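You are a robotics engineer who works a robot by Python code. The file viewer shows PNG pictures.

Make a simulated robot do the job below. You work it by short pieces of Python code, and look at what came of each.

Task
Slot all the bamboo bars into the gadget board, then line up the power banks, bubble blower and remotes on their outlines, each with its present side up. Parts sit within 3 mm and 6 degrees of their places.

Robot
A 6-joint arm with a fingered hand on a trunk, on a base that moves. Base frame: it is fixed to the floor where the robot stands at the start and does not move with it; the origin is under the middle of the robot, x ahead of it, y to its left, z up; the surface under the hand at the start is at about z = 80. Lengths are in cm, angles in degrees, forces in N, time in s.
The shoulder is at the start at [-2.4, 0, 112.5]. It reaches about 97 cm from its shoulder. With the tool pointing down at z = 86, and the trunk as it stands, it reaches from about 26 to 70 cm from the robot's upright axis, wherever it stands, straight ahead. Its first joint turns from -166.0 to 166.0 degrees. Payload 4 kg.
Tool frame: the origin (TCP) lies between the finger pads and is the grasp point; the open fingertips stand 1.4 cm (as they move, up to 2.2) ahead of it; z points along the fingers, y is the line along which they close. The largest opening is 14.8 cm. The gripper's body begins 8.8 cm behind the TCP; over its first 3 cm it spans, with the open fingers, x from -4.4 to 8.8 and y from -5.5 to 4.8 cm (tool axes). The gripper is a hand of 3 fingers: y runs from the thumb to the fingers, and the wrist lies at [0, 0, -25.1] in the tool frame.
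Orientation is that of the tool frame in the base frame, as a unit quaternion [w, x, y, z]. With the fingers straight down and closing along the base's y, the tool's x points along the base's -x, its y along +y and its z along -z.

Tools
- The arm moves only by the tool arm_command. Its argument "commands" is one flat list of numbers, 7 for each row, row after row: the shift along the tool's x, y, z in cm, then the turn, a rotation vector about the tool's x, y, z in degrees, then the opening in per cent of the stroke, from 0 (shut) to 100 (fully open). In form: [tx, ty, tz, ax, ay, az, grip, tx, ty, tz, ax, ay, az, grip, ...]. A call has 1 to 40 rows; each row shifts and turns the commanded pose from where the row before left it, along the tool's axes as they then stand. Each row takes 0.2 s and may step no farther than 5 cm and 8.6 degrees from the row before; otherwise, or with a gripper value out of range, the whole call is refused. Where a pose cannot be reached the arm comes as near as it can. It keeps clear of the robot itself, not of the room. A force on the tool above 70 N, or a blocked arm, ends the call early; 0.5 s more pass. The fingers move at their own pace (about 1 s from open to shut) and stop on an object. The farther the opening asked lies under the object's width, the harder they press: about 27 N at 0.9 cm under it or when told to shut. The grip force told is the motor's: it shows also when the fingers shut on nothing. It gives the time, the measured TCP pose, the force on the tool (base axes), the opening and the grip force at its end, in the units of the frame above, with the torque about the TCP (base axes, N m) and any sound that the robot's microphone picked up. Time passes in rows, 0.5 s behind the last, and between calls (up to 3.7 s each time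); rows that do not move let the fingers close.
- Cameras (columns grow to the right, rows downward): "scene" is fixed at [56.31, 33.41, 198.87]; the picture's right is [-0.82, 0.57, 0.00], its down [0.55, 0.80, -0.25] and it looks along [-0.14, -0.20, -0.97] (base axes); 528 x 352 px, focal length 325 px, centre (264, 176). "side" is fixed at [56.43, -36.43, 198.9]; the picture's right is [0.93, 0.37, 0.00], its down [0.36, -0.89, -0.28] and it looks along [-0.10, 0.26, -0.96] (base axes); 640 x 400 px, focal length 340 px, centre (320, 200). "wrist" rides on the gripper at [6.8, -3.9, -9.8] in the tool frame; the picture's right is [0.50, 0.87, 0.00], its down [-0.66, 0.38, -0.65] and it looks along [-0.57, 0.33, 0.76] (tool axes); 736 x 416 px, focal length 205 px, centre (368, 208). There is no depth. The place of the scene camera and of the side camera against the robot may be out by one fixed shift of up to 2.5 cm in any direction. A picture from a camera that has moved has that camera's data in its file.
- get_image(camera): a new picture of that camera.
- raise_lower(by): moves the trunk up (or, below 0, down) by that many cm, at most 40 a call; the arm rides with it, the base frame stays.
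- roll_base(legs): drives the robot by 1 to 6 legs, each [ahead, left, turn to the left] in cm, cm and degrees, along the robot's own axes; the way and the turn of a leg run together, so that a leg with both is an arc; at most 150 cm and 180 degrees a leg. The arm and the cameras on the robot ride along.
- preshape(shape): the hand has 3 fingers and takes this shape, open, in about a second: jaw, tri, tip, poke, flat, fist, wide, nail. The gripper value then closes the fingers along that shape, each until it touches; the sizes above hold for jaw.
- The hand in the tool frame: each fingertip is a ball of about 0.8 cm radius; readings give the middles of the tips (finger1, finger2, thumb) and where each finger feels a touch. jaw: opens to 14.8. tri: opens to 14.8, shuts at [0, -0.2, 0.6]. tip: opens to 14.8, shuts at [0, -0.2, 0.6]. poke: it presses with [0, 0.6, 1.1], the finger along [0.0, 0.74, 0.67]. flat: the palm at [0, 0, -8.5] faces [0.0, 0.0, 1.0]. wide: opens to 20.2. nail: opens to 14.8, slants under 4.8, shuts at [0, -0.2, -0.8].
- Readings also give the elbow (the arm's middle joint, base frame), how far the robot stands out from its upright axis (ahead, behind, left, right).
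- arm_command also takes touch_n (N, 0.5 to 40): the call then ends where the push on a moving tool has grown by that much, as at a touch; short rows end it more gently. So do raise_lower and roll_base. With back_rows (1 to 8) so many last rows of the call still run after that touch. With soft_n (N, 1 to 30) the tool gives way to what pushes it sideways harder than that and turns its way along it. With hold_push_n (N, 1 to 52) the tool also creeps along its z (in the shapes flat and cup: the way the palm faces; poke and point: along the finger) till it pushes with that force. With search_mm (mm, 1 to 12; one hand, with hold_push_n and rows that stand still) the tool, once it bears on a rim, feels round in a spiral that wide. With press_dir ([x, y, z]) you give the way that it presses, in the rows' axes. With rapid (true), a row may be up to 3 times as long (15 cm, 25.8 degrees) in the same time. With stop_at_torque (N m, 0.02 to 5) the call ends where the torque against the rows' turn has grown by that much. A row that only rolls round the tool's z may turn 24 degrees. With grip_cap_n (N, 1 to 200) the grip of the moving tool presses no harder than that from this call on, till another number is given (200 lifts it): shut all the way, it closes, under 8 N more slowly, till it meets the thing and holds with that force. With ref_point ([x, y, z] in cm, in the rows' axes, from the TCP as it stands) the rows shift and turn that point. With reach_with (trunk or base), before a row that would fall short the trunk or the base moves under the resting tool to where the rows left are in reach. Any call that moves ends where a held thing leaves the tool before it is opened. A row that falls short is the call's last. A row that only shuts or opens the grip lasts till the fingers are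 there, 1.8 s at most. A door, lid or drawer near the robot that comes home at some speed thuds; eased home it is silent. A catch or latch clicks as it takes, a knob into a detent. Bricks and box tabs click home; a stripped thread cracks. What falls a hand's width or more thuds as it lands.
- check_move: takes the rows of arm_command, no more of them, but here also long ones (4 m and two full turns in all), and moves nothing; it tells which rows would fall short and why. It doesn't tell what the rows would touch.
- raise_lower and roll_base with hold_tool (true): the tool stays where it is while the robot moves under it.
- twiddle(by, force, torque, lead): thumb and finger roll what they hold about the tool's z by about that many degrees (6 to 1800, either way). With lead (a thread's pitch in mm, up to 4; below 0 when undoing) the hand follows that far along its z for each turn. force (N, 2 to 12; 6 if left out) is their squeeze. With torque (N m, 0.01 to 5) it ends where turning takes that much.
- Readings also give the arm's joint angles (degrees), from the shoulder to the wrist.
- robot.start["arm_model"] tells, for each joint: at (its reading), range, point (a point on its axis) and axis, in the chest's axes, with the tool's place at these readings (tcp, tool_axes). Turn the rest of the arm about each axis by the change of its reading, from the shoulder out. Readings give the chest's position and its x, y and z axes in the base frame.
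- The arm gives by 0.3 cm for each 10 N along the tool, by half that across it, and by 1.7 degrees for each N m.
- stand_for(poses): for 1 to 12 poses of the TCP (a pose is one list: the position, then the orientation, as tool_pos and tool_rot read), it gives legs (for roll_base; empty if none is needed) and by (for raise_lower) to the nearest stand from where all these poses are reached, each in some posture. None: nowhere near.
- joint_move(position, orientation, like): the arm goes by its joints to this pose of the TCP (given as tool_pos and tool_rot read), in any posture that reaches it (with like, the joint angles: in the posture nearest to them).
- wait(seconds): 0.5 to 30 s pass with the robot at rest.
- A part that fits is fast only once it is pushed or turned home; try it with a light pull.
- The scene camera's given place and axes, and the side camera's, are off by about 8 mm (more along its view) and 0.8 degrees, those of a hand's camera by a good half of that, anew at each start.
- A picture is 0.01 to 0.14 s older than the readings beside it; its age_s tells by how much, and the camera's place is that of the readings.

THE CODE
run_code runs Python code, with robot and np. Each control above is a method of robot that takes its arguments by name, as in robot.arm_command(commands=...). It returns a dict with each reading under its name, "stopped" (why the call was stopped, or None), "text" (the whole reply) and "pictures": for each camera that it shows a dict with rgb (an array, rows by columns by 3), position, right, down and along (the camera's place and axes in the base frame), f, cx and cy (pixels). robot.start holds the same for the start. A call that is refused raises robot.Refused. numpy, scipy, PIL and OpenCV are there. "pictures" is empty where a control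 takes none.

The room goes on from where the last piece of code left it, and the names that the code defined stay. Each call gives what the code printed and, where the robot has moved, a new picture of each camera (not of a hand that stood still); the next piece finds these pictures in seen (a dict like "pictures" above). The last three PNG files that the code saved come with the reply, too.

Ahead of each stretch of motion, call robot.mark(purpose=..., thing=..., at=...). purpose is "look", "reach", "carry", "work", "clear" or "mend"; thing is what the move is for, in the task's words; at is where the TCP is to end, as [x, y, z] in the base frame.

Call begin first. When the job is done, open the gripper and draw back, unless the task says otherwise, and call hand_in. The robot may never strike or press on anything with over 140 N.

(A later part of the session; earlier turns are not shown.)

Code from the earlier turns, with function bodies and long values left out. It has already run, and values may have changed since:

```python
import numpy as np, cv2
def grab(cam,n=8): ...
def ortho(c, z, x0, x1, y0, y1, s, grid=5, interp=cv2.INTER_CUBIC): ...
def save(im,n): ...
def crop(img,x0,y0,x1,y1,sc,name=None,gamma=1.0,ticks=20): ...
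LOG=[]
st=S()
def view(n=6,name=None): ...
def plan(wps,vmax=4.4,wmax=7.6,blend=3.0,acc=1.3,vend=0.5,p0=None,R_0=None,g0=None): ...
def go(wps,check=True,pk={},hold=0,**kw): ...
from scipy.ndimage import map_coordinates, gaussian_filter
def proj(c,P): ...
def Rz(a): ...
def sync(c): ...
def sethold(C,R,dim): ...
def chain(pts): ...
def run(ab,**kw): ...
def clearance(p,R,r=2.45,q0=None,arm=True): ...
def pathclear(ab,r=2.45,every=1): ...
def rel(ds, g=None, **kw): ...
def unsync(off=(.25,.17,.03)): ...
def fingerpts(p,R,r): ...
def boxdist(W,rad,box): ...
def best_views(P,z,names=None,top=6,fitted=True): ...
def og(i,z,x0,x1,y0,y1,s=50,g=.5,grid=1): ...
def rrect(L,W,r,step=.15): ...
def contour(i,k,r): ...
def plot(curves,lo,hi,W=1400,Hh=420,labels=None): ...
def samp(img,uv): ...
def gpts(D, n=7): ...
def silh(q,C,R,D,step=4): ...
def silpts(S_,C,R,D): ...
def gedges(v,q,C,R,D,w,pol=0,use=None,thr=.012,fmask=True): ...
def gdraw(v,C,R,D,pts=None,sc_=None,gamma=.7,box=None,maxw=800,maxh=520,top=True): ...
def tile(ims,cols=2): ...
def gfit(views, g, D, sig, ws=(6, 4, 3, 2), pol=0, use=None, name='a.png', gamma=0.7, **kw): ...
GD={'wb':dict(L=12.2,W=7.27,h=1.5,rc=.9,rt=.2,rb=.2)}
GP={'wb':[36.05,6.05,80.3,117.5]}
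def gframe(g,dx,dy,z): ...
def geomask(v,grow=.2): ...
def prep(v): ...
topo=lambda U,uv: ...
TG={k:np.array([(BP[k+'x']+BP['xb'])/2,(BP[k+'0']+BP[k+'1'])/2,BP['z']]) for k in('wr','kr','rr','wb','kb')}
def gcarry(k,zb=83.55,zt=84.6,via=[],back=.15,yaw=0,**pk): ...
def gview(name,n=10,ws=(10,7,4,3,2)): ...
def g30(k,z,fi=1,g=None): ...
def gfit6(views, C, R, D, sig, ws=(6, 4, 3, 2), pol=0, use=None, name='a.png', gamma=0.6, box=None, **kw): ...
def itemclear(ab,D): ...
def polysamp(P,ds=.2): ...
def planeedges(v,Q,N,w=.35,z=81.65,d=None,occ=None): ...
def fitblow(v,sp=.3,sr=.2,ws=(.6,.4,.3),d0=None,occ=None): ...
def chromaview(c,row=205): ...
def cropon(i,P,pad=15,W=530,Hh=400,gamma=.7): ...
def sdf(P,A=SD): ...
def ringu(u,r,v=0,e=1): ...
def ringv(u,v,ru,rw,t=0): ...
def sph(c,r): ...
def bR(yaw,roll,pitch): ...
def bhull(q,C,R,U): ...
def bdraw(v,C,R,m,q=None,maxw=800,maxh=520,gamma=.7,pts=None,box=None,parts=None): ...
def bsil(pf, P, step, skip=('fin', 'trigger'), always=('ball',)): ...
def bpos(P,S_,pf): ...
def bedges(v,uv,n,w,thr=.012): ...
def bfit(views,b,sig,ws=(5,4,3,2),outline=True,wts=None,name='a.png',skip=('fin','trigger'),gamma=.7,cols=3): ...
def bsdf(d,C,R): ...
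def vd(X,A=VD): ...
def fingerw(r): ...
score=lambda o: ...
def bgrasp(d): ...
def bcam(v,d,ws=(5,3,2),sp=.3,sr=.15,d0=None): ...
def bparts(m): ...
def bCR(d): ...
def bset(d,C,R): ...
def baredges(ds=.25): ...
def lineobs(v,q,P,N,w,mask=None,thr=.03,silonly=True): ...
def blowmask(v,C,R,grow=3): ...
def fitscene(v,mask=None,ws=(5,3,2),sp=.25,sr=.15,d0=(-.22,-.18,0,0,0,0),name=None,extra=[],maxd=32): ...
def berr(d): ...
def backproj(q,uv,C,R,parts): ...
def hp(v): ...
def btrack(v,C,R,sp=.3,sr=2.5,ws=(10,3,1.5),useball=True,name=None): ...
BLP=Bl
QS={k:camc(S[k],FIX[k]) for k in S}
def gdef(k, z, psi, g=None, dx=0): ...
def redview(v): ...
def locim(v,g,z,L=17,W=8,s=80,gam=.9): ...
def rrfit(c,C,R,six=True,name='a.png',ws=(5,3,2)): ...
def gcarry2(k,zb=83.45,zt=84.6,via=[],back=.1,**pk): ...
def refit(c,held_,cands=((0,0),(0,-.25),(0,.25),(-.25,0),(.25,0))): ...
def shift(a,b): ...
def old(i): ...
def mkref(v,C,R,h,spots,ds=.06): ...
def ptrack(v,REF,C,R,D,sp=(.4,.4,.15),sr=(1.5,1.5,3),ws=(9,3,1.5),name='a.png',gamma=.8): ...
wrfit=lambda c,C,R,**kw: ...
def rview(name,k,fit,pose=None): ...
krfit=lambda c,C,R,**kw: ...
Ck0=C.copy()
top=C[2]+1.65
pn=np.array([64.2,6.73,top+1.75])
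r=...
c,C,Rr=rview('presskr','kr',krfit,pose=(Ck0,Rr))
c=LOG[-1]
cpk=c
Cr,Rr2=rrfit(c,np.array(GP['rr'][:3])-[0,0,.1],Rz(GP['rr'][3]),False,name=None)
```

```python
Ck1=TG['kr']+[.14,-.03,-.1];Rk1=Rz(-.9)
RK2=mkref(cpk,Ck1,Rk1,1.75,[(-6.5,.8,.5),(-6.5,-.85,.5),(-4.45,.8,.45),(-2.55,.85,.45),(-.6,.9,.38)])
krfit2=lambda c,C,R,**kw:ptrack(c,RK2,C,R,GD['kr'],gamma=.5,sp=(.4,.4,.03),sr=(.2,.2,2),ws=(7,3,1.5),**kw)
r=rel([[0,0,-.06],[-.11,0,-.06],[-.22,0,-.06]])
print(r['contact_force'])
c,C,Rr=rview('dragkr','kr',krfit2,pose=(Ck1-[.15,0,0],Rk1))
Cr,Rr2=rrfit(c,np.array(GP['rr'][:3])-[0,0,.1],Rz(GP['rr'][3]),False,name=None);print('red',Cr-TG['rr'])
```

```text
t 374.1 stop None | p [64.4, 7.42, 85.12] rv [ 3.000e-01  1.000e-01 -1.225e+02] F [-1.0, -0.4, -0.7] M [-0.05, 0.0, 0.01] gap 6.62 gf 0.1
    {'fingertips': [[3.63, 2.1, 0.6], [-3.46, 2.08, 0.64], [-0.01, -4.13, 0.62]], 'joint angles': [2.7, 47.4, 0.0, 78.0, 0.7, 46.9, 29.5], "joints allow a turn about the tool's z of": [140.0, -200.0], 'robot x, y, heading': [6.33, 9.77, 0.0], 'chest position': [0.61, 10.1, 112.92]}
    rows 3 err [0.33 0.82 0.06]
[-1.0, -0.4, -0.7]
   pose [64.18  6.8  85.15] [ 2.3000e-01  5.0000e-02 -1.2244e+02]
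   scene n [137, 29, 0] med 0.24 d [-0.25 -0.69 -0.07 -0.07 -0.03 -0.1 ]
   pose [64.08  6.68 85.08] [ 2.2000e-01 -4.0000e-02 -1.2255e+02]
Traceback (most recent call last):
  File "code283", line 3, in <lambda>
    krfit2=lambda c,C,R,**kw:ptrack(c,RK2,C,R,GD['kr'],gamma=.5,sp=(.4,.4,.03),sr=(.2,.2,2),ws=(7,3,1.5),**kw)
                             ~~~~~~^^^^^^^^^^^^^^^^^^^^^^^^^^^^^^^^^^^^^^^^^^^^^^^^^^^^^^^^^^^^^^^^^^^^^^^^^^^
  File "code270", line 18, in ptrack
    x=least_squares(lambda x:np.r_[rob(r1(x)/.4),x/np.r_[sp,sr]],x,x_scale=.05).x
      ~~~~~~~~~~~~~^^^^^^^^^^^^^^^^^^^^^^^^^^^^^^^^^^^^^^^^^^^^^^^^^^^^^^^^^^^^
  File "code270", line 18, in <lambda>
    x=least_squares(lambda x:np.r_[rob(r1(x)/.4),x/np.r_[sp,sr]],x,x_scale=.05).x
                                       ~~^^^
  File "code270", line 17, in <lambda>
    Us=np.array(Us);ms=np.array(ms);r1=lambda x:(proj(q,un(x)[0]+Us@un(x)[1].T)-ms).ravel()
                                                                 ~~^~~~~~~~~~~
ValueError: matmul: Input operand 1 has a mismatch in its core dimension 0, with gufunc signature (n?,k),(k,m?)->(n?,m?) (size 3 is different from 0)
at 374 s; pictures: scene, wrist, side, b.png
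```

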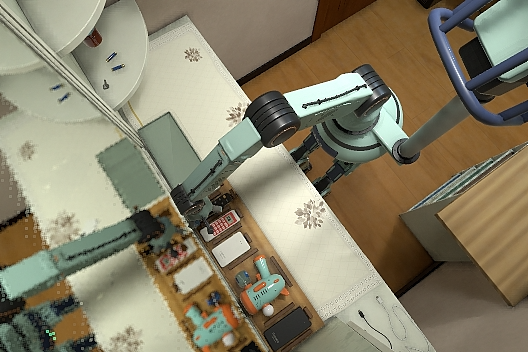

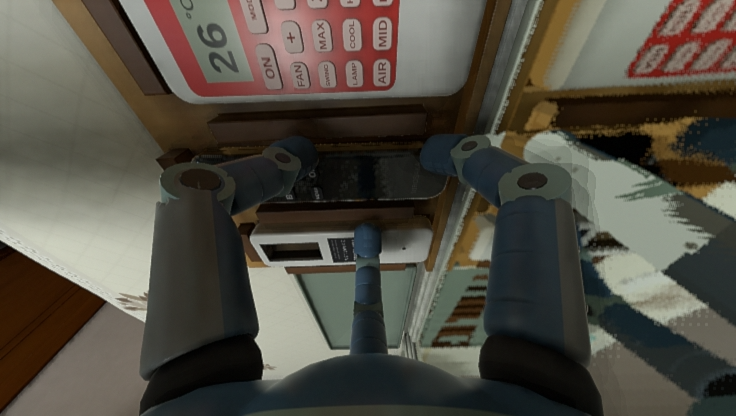

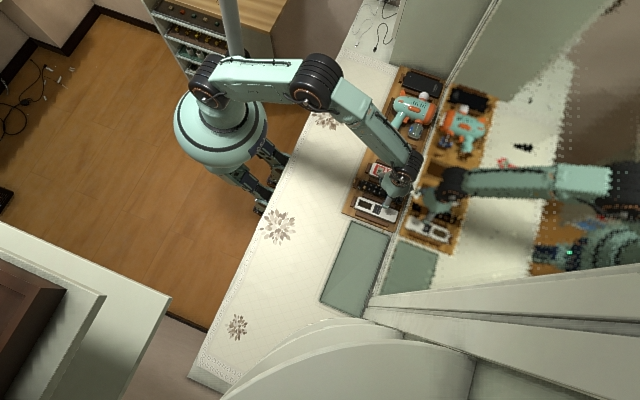

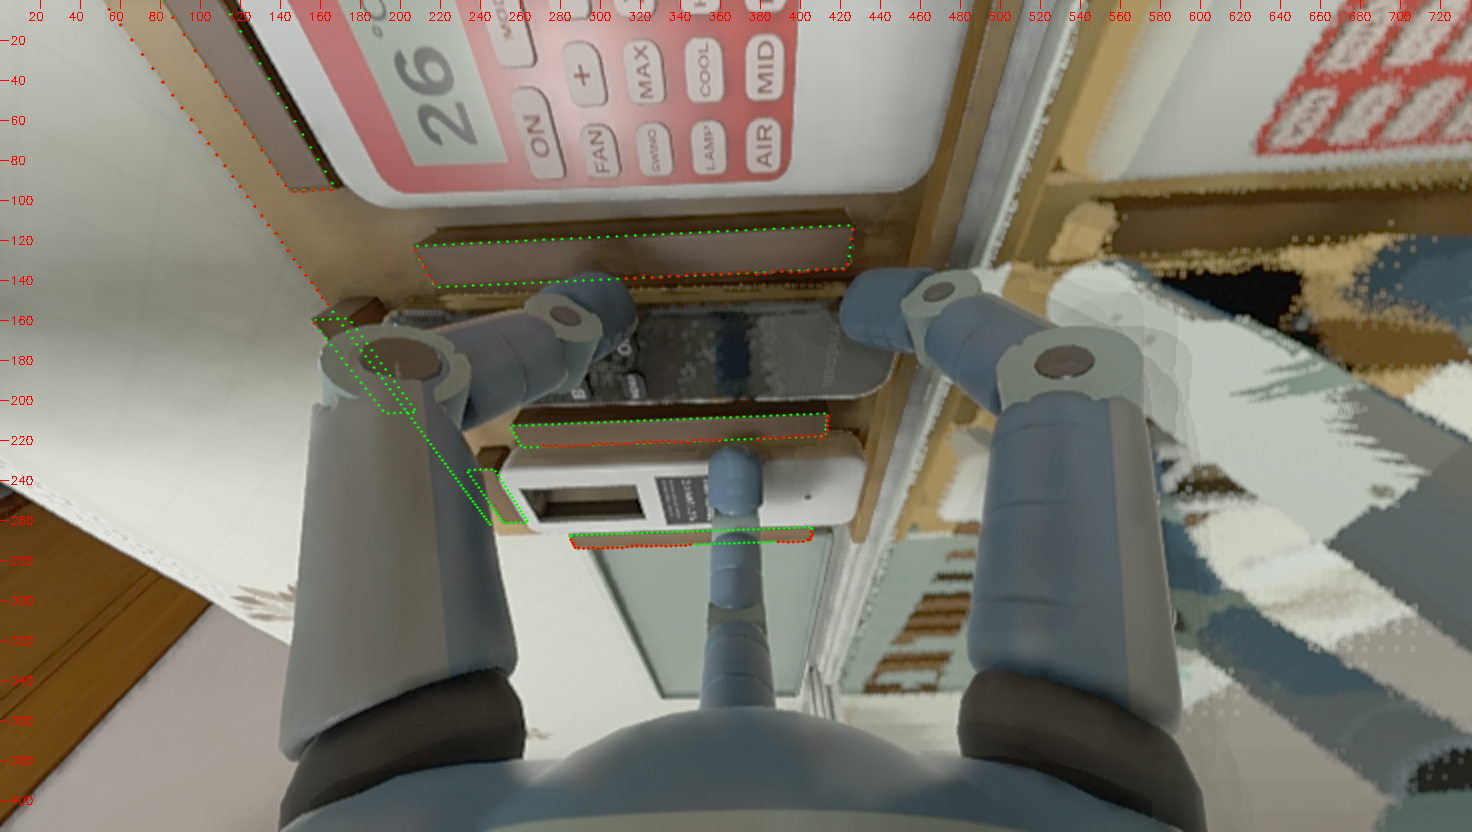

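```python
c=LOG[-1];cdk=c;print(c['name'],st.grip,st.r.get('touch'))
try:
    C,Rr=krfit(c,Ck1.copy(),Rk1,sp=(.4,.4,.03),sr=(.2,.2,2),name=None);print('black',C-TG['kr'])
except Exception as e: print(e)
Cr,Rr2=rrfit(c,np.array(GP['rr'][:3])-[0,0,.1],Rz(GP['rr'][3]),False,name=None);print('red',Cr-TG['rr'])
Cw,Rw=wrfit(c,np.array(GP['wr'][:3])-[0,0,.08],Rz(GP['wr'][3]),name=None,sp=(.4,.4,.02),sr=(.1,.1,2),ws=(5,3,1.5));print('white',Cw-TG['wr'])
save(np.vstack([locim(v,[*TG['kr'][:2],0,0],83.0,W=7,L=21,s=75,gam=.5) for v in(c,cpk)]),'a.png')
```

```text
dragkr 44.0 None
   track n 3 med 0.36 max 1.26 x [ 0.03 -0.01  0.01 -0.   -0.01  1.13] ypr [ 0.23 -0.01 -0.  ]
black [ 0.16772484 -0.03807443 -0.09356573]
  n [98] med [0.11] {'x': 60.81, 'y': 13.95, 'z': 83.34, 'rz': -0.13} ypr [-0.78  0.    0.  ]
red [-0.02253278 -0.03874493 -0.05849016]
   track n 7 med 0.23 max 0.7 x [ 0.    0.06 -0.01  0.01 -0.   -0.18] ypr [-0.38 -0.    0.01]
white [-0.15291562  0.10431174 -0.08837766]
at 374 s; pictures: a.png
```

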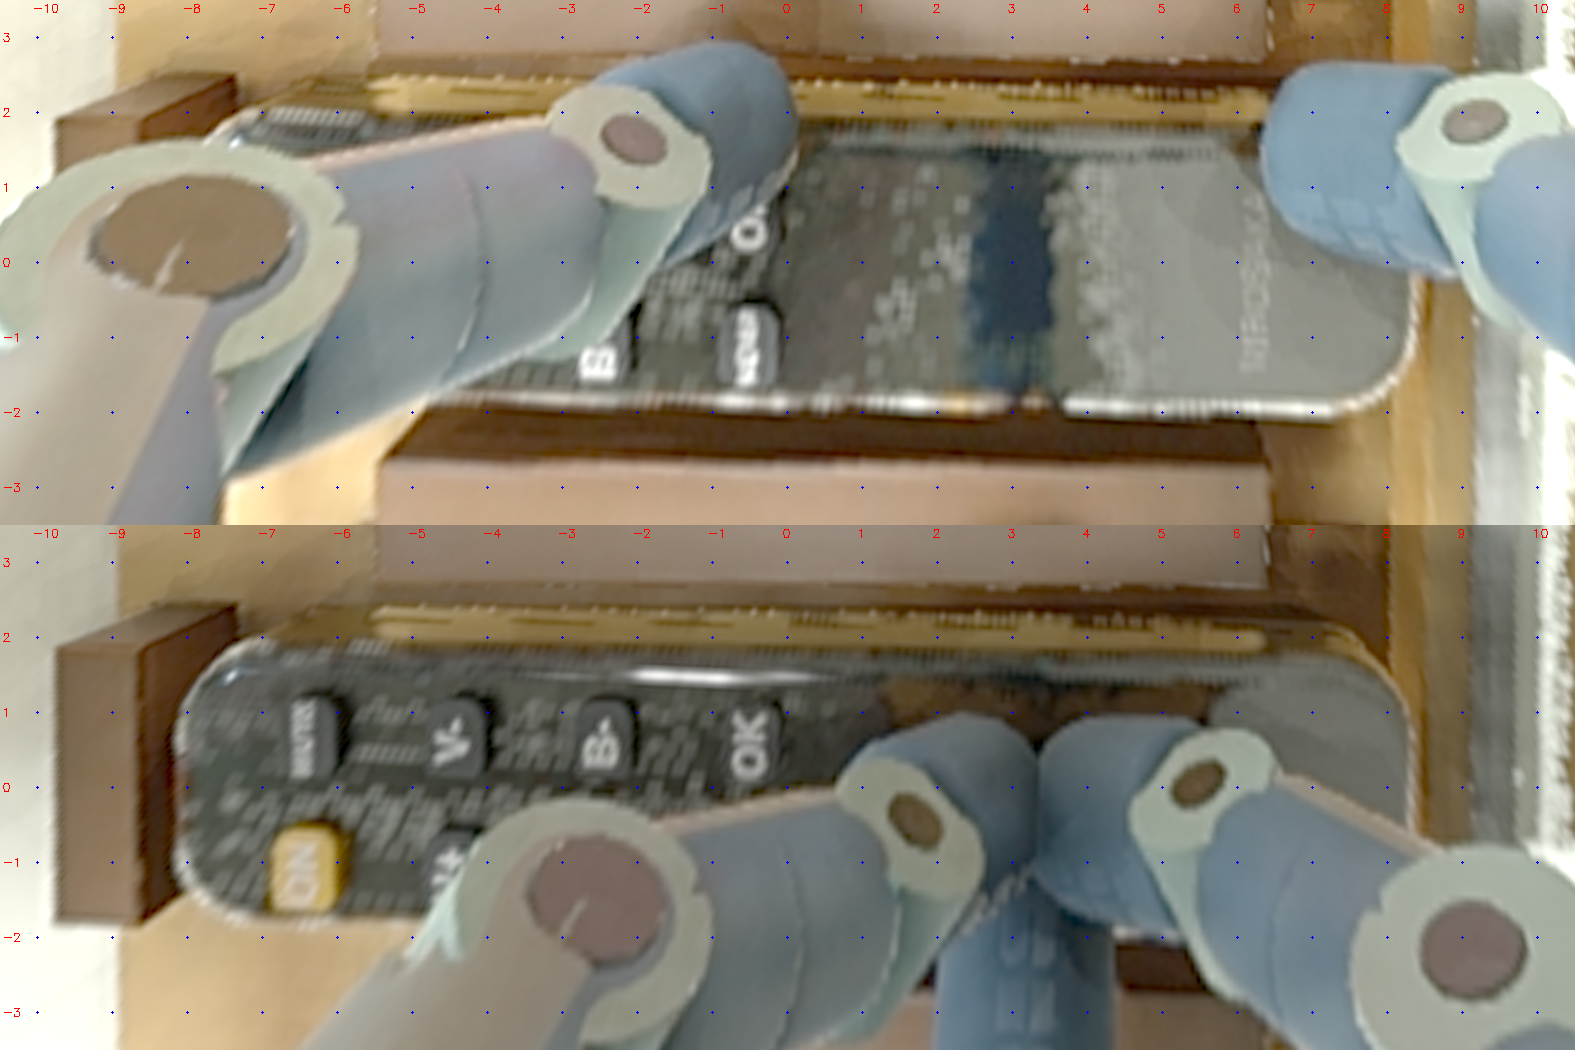

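```python
pn=np.array([64.1,6.72,85.1])
robot.mark(purpose='mend',thing='black remote',at=(pn-[.22,0,0]).round(1).tolist())
ab=chain([(pn+[0,0,.55],None,30,1),(pn+[0,0,.65],None,10,1),(pn+[0,0,.55],None,0,1),(pn+[0,0,.3],None,0,1),(pn+[0,0,.05],None,0,1),(pn+[0,0,-.2],None,0,1),
          (pn+[0,0,-.25],None,0,1),(pn+[-.11,0,-.25],None,0,1),(pn+[-.22,0,-.25],None,0,1)])
r=run(ab,touch_n=2.5,back_rows=3);st.grip=0
print(r['contact_force'])
c,C,Rr=rview('dragkr2','kr',krfit2,pose=(Ck1-[.1,0,0],Rk1))
Cr,Rr2=rrfit(c,np.array(GP['rr'][:3])-[0,0,.1],Rz(GP['rr'][3]),False,name=None);print('red',Cr-TG['rr'])
save(np.vstack([locim(v,[*TG['kr'][:2],0,0],83.0,W=7,L=21,s=75,gam=.5) for v in(c,cpk)]),'a.png')
```

```text
t 376.9 stop None | p [63.95, 7.41, 85.03] rv [ 3.000e-01  1.000e-01 -1.225e+02] F [1.7, 0.3, 1.8] M [0.01, 0.0, -0.01] gap 0.13 gf 8.5
    {'fingertips': [[0.5, 0.49, 0.61], [-0.91, 0.52, 0.34], [-0.01, -0.5, 0.53]], 'joint angles': [2.6, 47.1, 0.0, 78.6, 0.7, 46.5, 29.5], "joints allow a turn about the tool's z of": [140.0, -200.0], 'a touch in row 7; it went on from row 8': '', 'robot x, y, heading': [6.33, 9.77, 0.0], 'chest position': [0.6, 10.1, 112.92]}
    rows 9 err [0.07 0.69 0.18]
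[1.7, 0.3, 1.8]
   pose [63.85  6.84 85.08] [ 2.5000e-01  1.1000e-01 -1.2252e+02]
   scene n [122, 30, 0] med 0.26 d [-0.08 -0.44  0.01 -0.41  0.    0.16]
   pose [63.91  6.96 85.09] [ 1.0000e-02 -3.3000e-01 -1.2237e+02]
   track n 2 med 0.06 max 0.13 x [-0.01  0.37 -0.   -0.   -0.    0.61] ypr [-0.29 -0.   -0.  ]
   off [ 0.03  0.34 -0.1 ] in hand [-1.39 -2.46  3.53] r [0.7, 1.05, 0.5] 8.5
  n [97] med [0.03] {'x': 60.78, 'y': 14.16, 'z': 83.29, 'rz': 0.01} ypr [-0.64  0.    0.  ]
red [-0.06115031  0.17792213 -0.10917151]
at 377 s; pictures: scene, wrist, side, b.png, a.png
```

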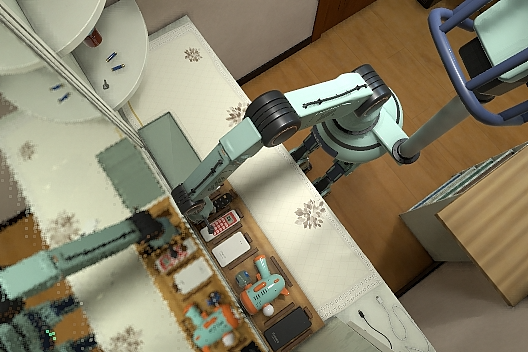

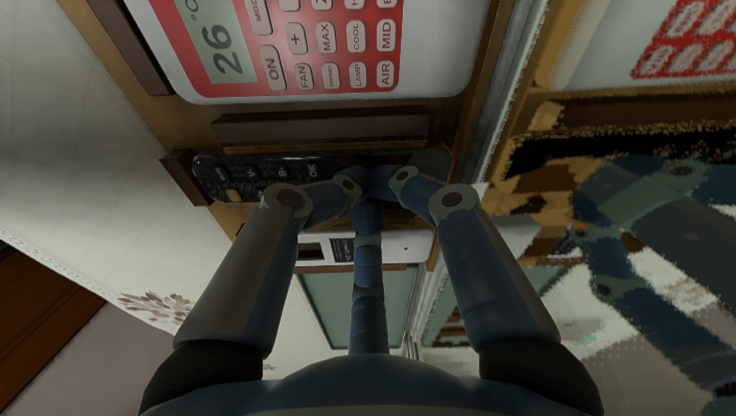

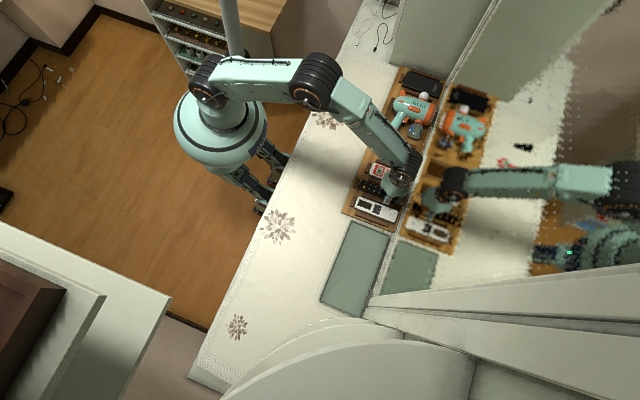

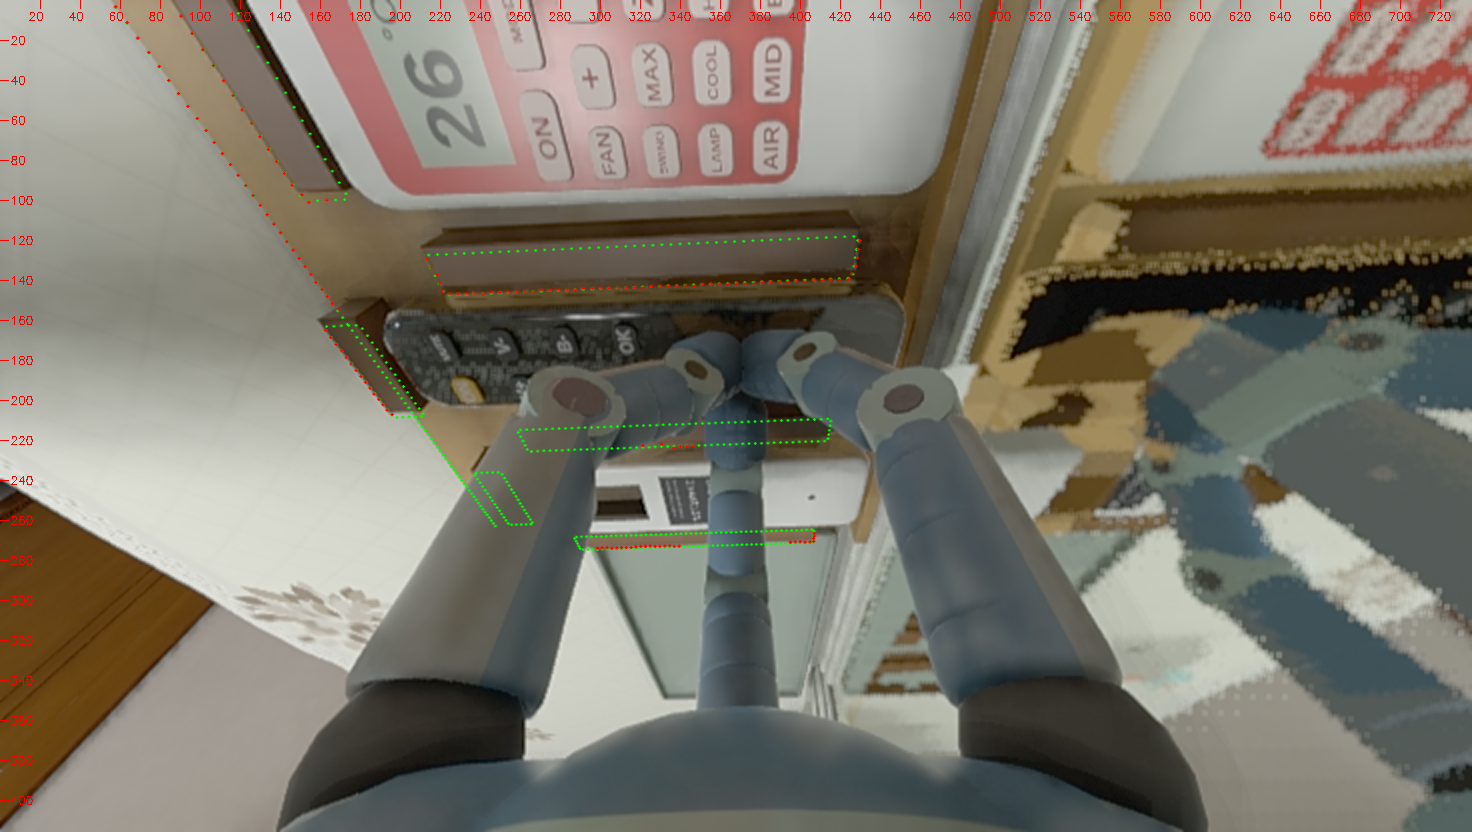

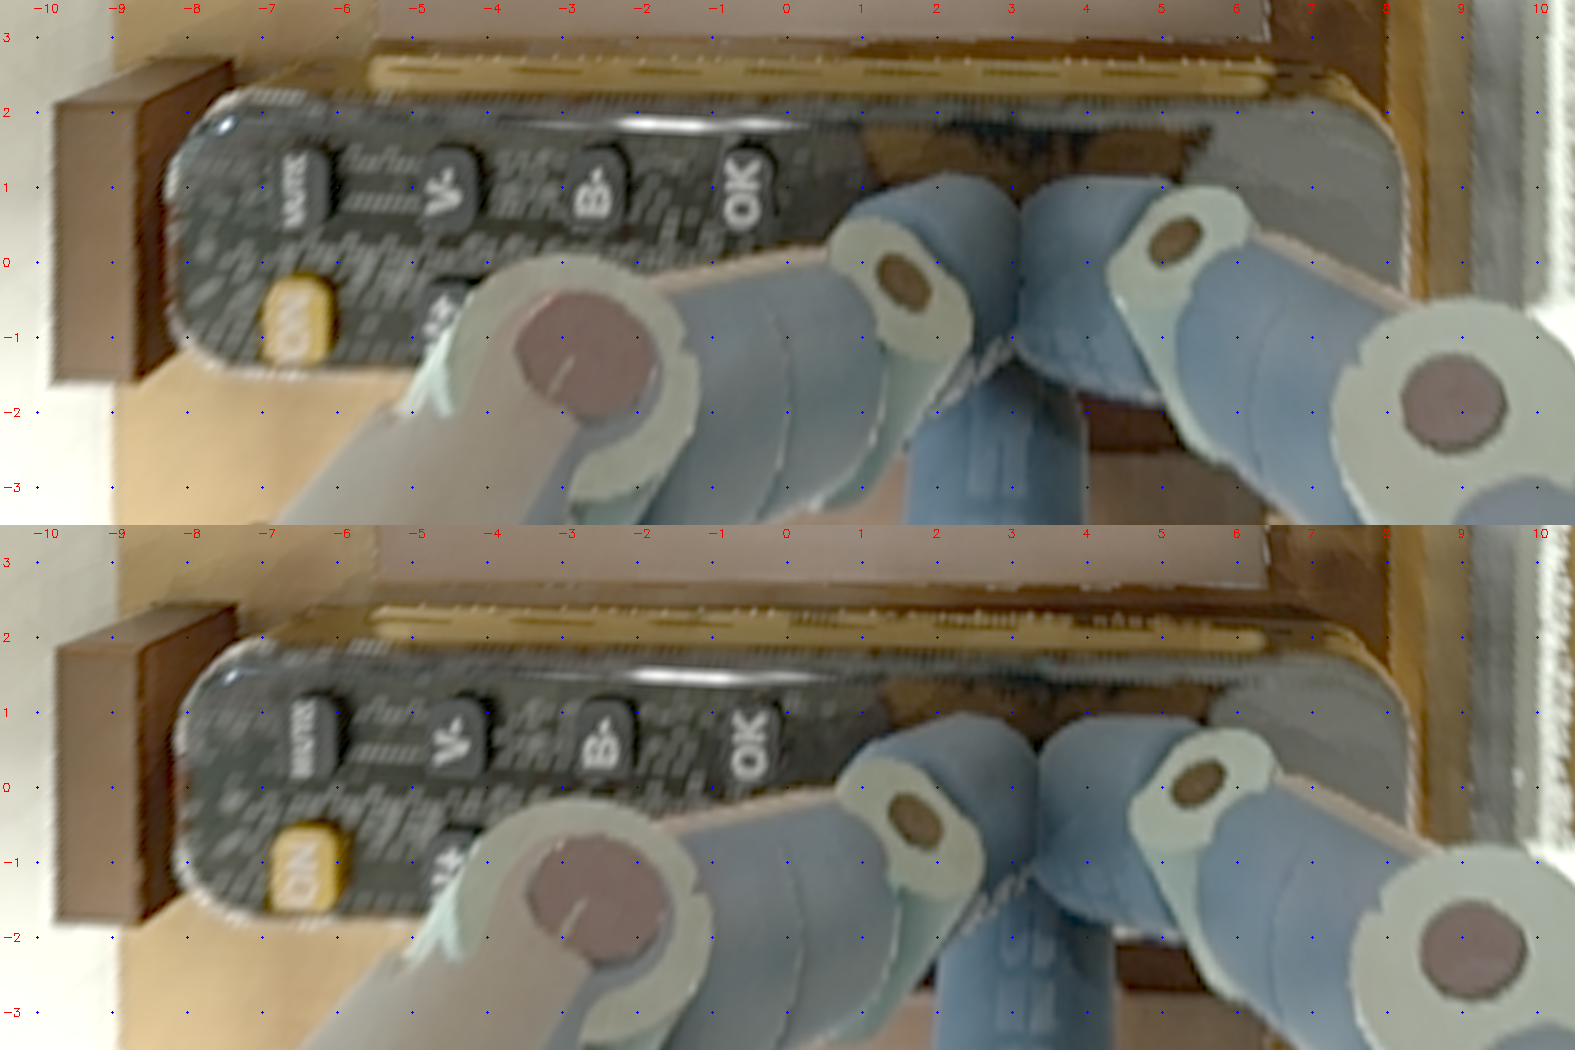

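```python
fitscene(c,blowmask(c,*bCR(BLP),grow=4),ws=(2.5,1.5),maxd=30,sp=.2,sr=.08,d0=np.array([-.2,-.72,-.06,0,0,0]),name='b.png',extra=c['held']);sync(c)
C,Rr=krfit2(c,Ck1-[.1,0,0],Rk1,name=None);print('black',C-TG['kr'])
Cr,Rr2=rrfit(c,np.array(GP['rr'][:3])-[0,0,.1],Rz(GP['rr'][3]),False,name=None);print('red',Cr-TG['rr'])
save(np.vstack([gdraw(c,TG['kr']+[0,0,-.1],Rz(-.7),GD['kr'],box=(140,125,480,225),maxw=1500,gamma=.5)]),'a.png')
```

```text
scene n [132, 29, 0] med 0.14 d [-0.1  -0.74 -0.04 -0.09  0.03  0.05]
   pose [63.9   6.66 85.04] [ 1.7000e-01  3.0000e-02 -1.2247e+02]
   track n 2 med 0.04 max 0.07 x [ 0.01  0.13 -0.   -0.   -0.    0.61] ypr [-0.29 -0.   -0.  ]
black [ 0.04578621  0.09664149 -0.10079607]
  n [97] med [0.11] {'x': 60.77, 'y': 13.88, 'z': 83.29, 'rz': -0.09} ypr [-0.74  0.    0.  ]
red [-0.06661716 -0.10684964 -0.11300427]
at 377 s; pictures: b.png, a.png
```

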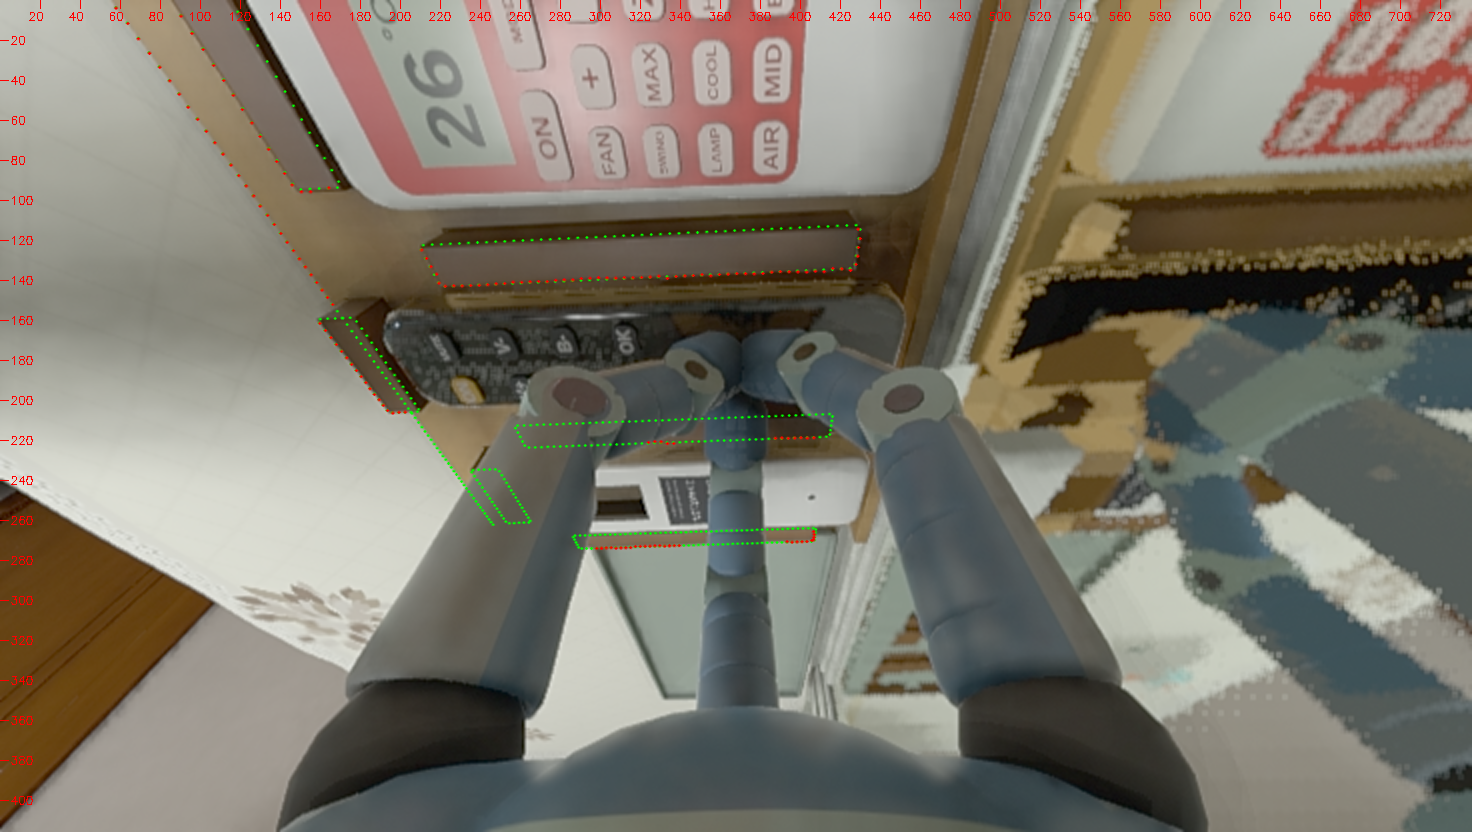

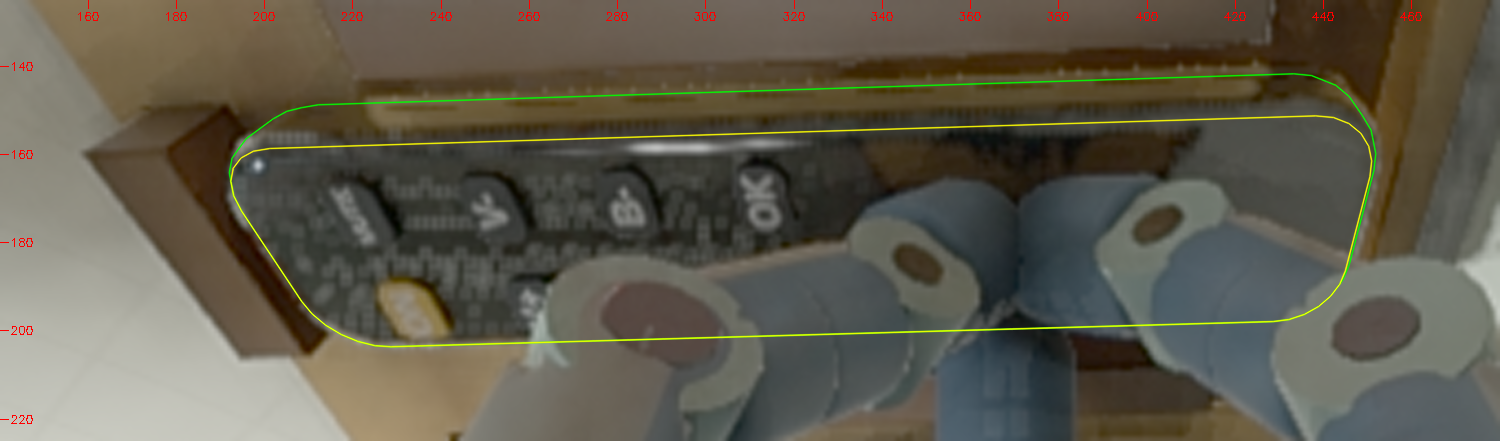

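```python
GP['kr']=[*C[:2],81.65,-.6]
pe=np.array([41,-2,97.])
wps=[(st.p+[0,0,2.5],None,0),(st.p+[-7,-1,8],None,40),(pe,None,100)]
pk=dict(blend=1.8,vmax=4.2);ab=plan(wps,**pk);print(len(ab),pathclear(ab))
robot.mark(purpose='clear',thing='black remote',at=pe.tolist())
go(wps,pk=pk,hold=1,grip_cap_n=200)
S3={k:grab(k,24) for k in('scene','side')}
ims=[]
for k in S3:
    q=dict(QS[k]);q['rgb']=255*(np.clip(S3[k]['rgb'],0,255)/255)**.75;ims.append(ortho(q,82.9,48,73,-8,65,21,grid=5))
save(np.vstack(ims),'a.png')
c=view(12,'final');save(crop(c['rgb'],0,0,736,416,2,gamma=.7),'b.png')
```

```text
11 {'mirror': (1.6, 'wrist', 0)}
t 379.8 stop None | p [41.22, -1.32, 97.11] rv [  -0.    -0.  -122.6] F [-0.5, -0.1, 0.2] M [-0.02, 0.01, 0.01] gap 14.69 gf 0.2
    {'fingertips': [[7.1, 4.13, 0.55], [-7.08, 4.0, 0.56], [-0.1, -8.2, 0.58]], 'joint angles': [17.4, 10.7, 0.0, 124.2, 3.7, 38.0, 12.4], "joints allow a turn about the tool's z of": [160.0, -180.0], 'robot x, y, heading': [6.33, 9.77, 0.0], 'chest position': [0.6, 10.1, 112.92]}
    rows 12 err [0.22 0.68 0.11] [-0.09  0.11 -0.14]
at 380 s; pictures: scene, wrist, side, a.png, b.png
```

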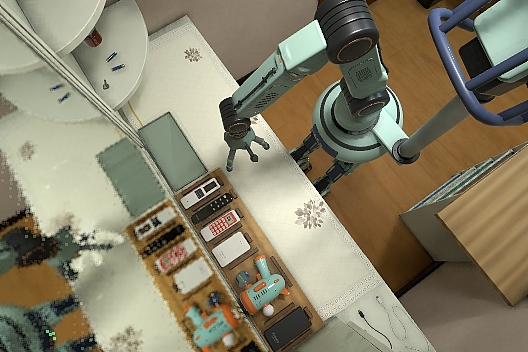

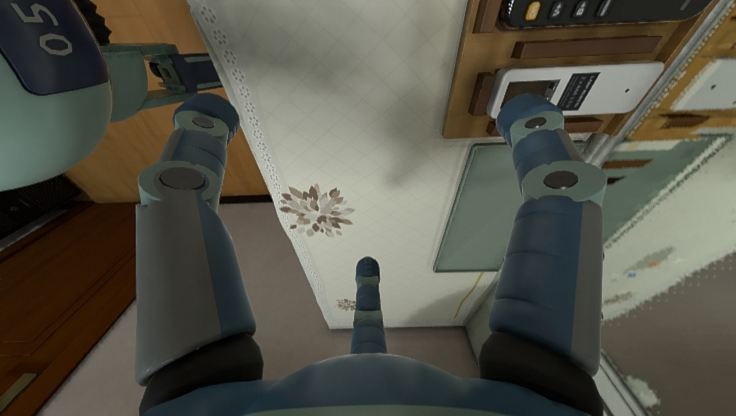

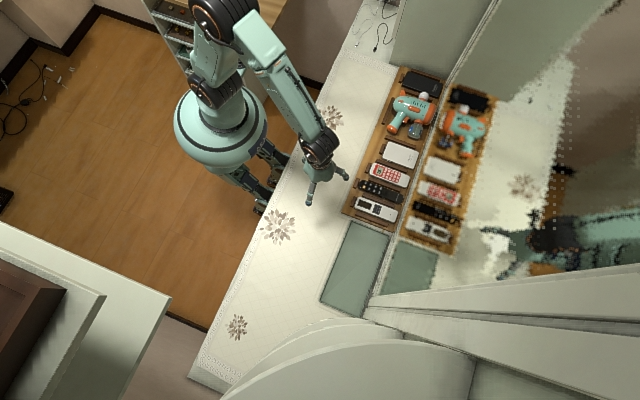

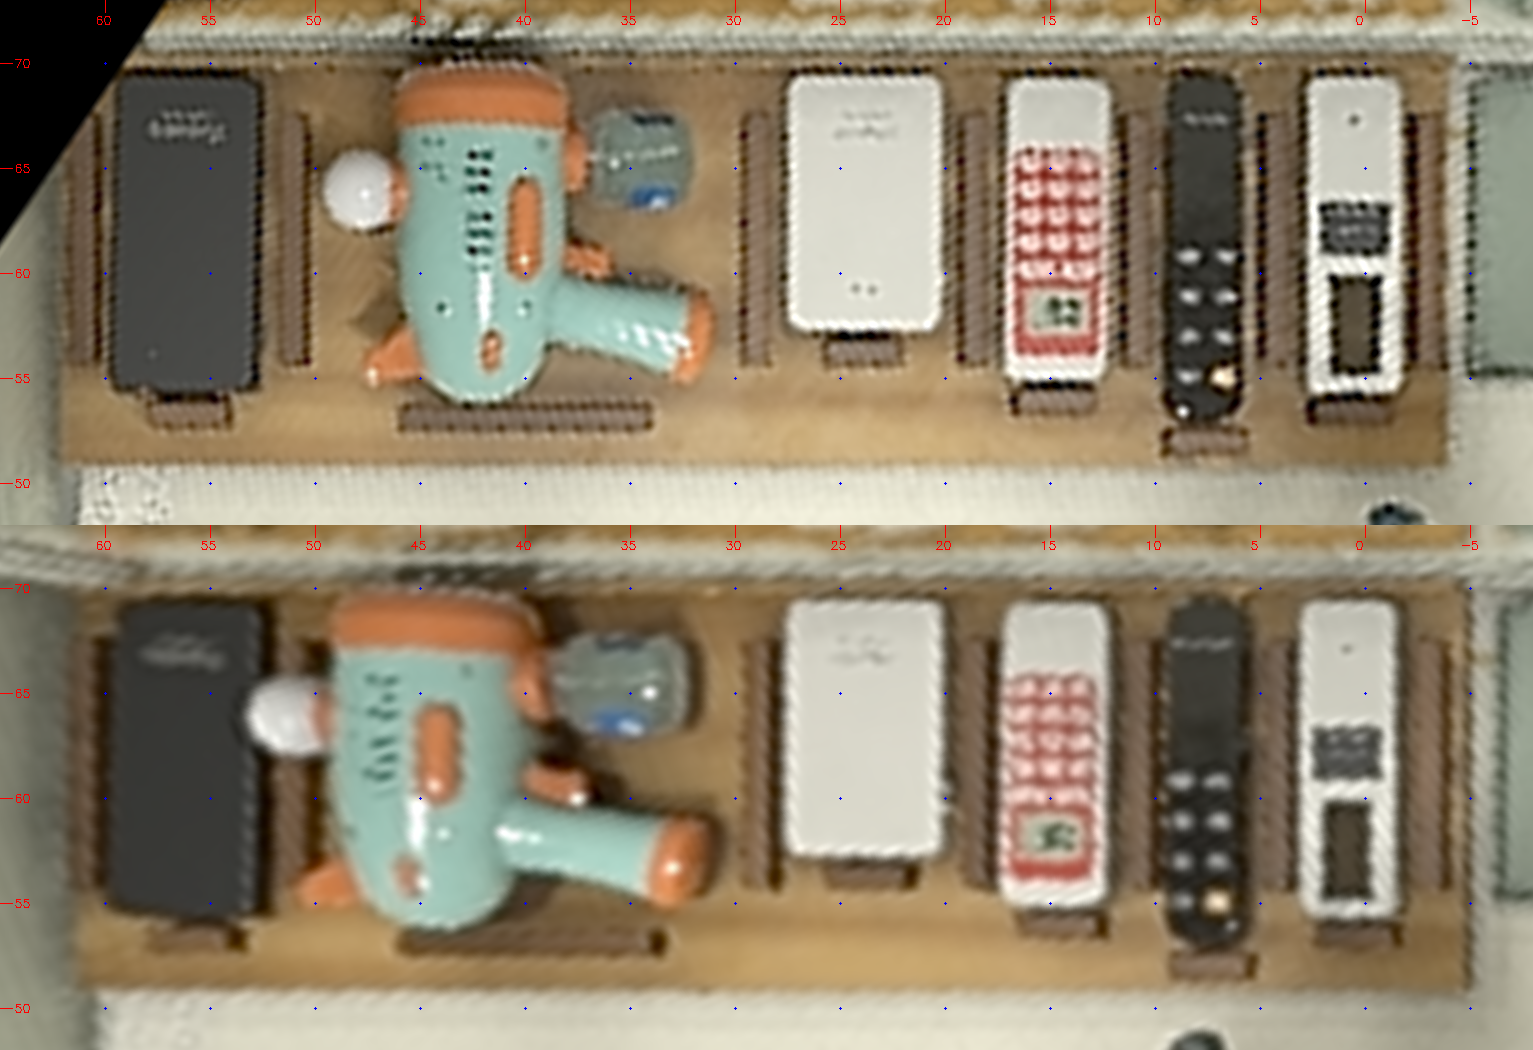

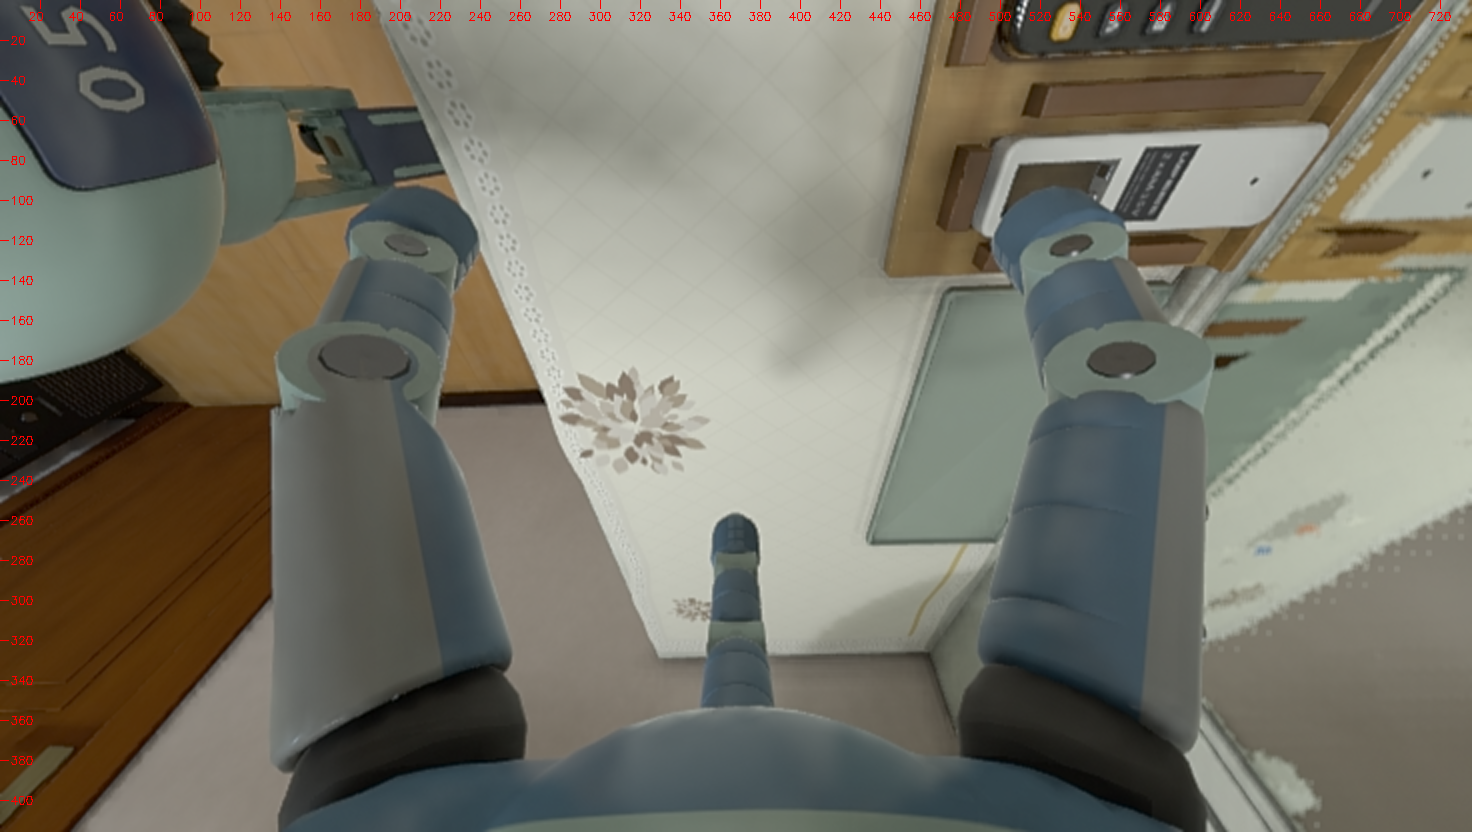

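```python
def fixlocal(k,y0,y1,mask=None):
    # shift of the fixed camera that lays the model bars (y0..y1) on the picture
    q0=QS[k];v=S3[k];best=None;L=gaussian_filter(np.log(v['rgb'][...,0]+10),.5)
    Pin=[];Pout=[]
    Pb,Nb=baredges(.3);m=(Pb[:,1]>y0)&(Pb[:,1]<y1);Pb,Nb=Pb[m],Nb[m]
    keep=np.sum((Pb-q0['position'])*Nb,1)>0;Pa=Pb.copy();Pa[~keep,2]=81.65
    out=[]
    for dx in np.arange(-.6,.61,.04):
        for dy in np.arange(-.2,1.21,.04):
            s_=np.array([dx,dy,0]);a=samp(L[...,None],proj(q0,Pa+s_+Nb*.25));b=samp(L[...,None],proj(q0,Pa+s_-Nb*.25));out.append((float((a-b).mean()),dx,dy))
    return np.array(max(out)[1:])
offs={k:fixlocal(k,22,62) for k in S3};print(offs)
VW=[(S3[k],dict(QS[k],position=QS[k]['position']-np.r_[offs[k],0])) for k in S3]
Bf=bfit(VW,BLP,dict(x=.4,y=.4,z=.1,yaw=2,roll=1,pitch=.5),ws=(3,2),outline=False,name='a.png');berr(Bf)
prep(c);fitscene(c,ws=(4,2.5,1.5),maxd=40,sp=.2,sr=.1,d0=np.array([-.2,-.68,-.05,0,0,0]),name='b.png')
Cw,Rw=wrfit(c,np.array(GP['wr'][:3])-[0,0,.08],Rz(GP['wr'][3]),name=None,sp=(.4,.4,.02),sr=(.1,.1,2),ws=(5,3,1.5));print('white',Cw-TG['wr'])
save(np.vstack([gdraw(c,TG[k]+[0,0,-.08],np.eye(3),GD[k],box=(450,0,720,140),maxw=1350,maxh=700,gamma=.6) for k in('kr','wr')]),'c.png')
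```

```text
{'scene': array([ 0.48, -0.2 ]), 'side': array([0.24, 0.68])}
  n [104, 118] med [0.19, 0.26] 
  {'x': 68.93, 'y': 41.2, 'z': 85.97, 'yaw': -1.73, 'roll': 16.25, 'pitch': 0.19}
    front [-0.3   0.14  0.23]
    mid [-0.32  0.28  0.02]
    tail [-0.3   0.41 -0.15]
    ball [-0.25  0.23  0.15]
    butt [-0.41  0.39 -0.19]
   scene n [90, 0, 0] med 0.21 d [-0.12 -0.66 -0.15 -0.01  0.02  0.05]
   track n 10 med 0.17 max 1.08 x [-0.04  0.05 -0.    0.    0.02 -0.24] ypr [-0.44  0.02  0.  ]
white [-0.19032671  0.0992656  -0.08541841]
at 380 s; pictures: a.png, b.png, c.png
```

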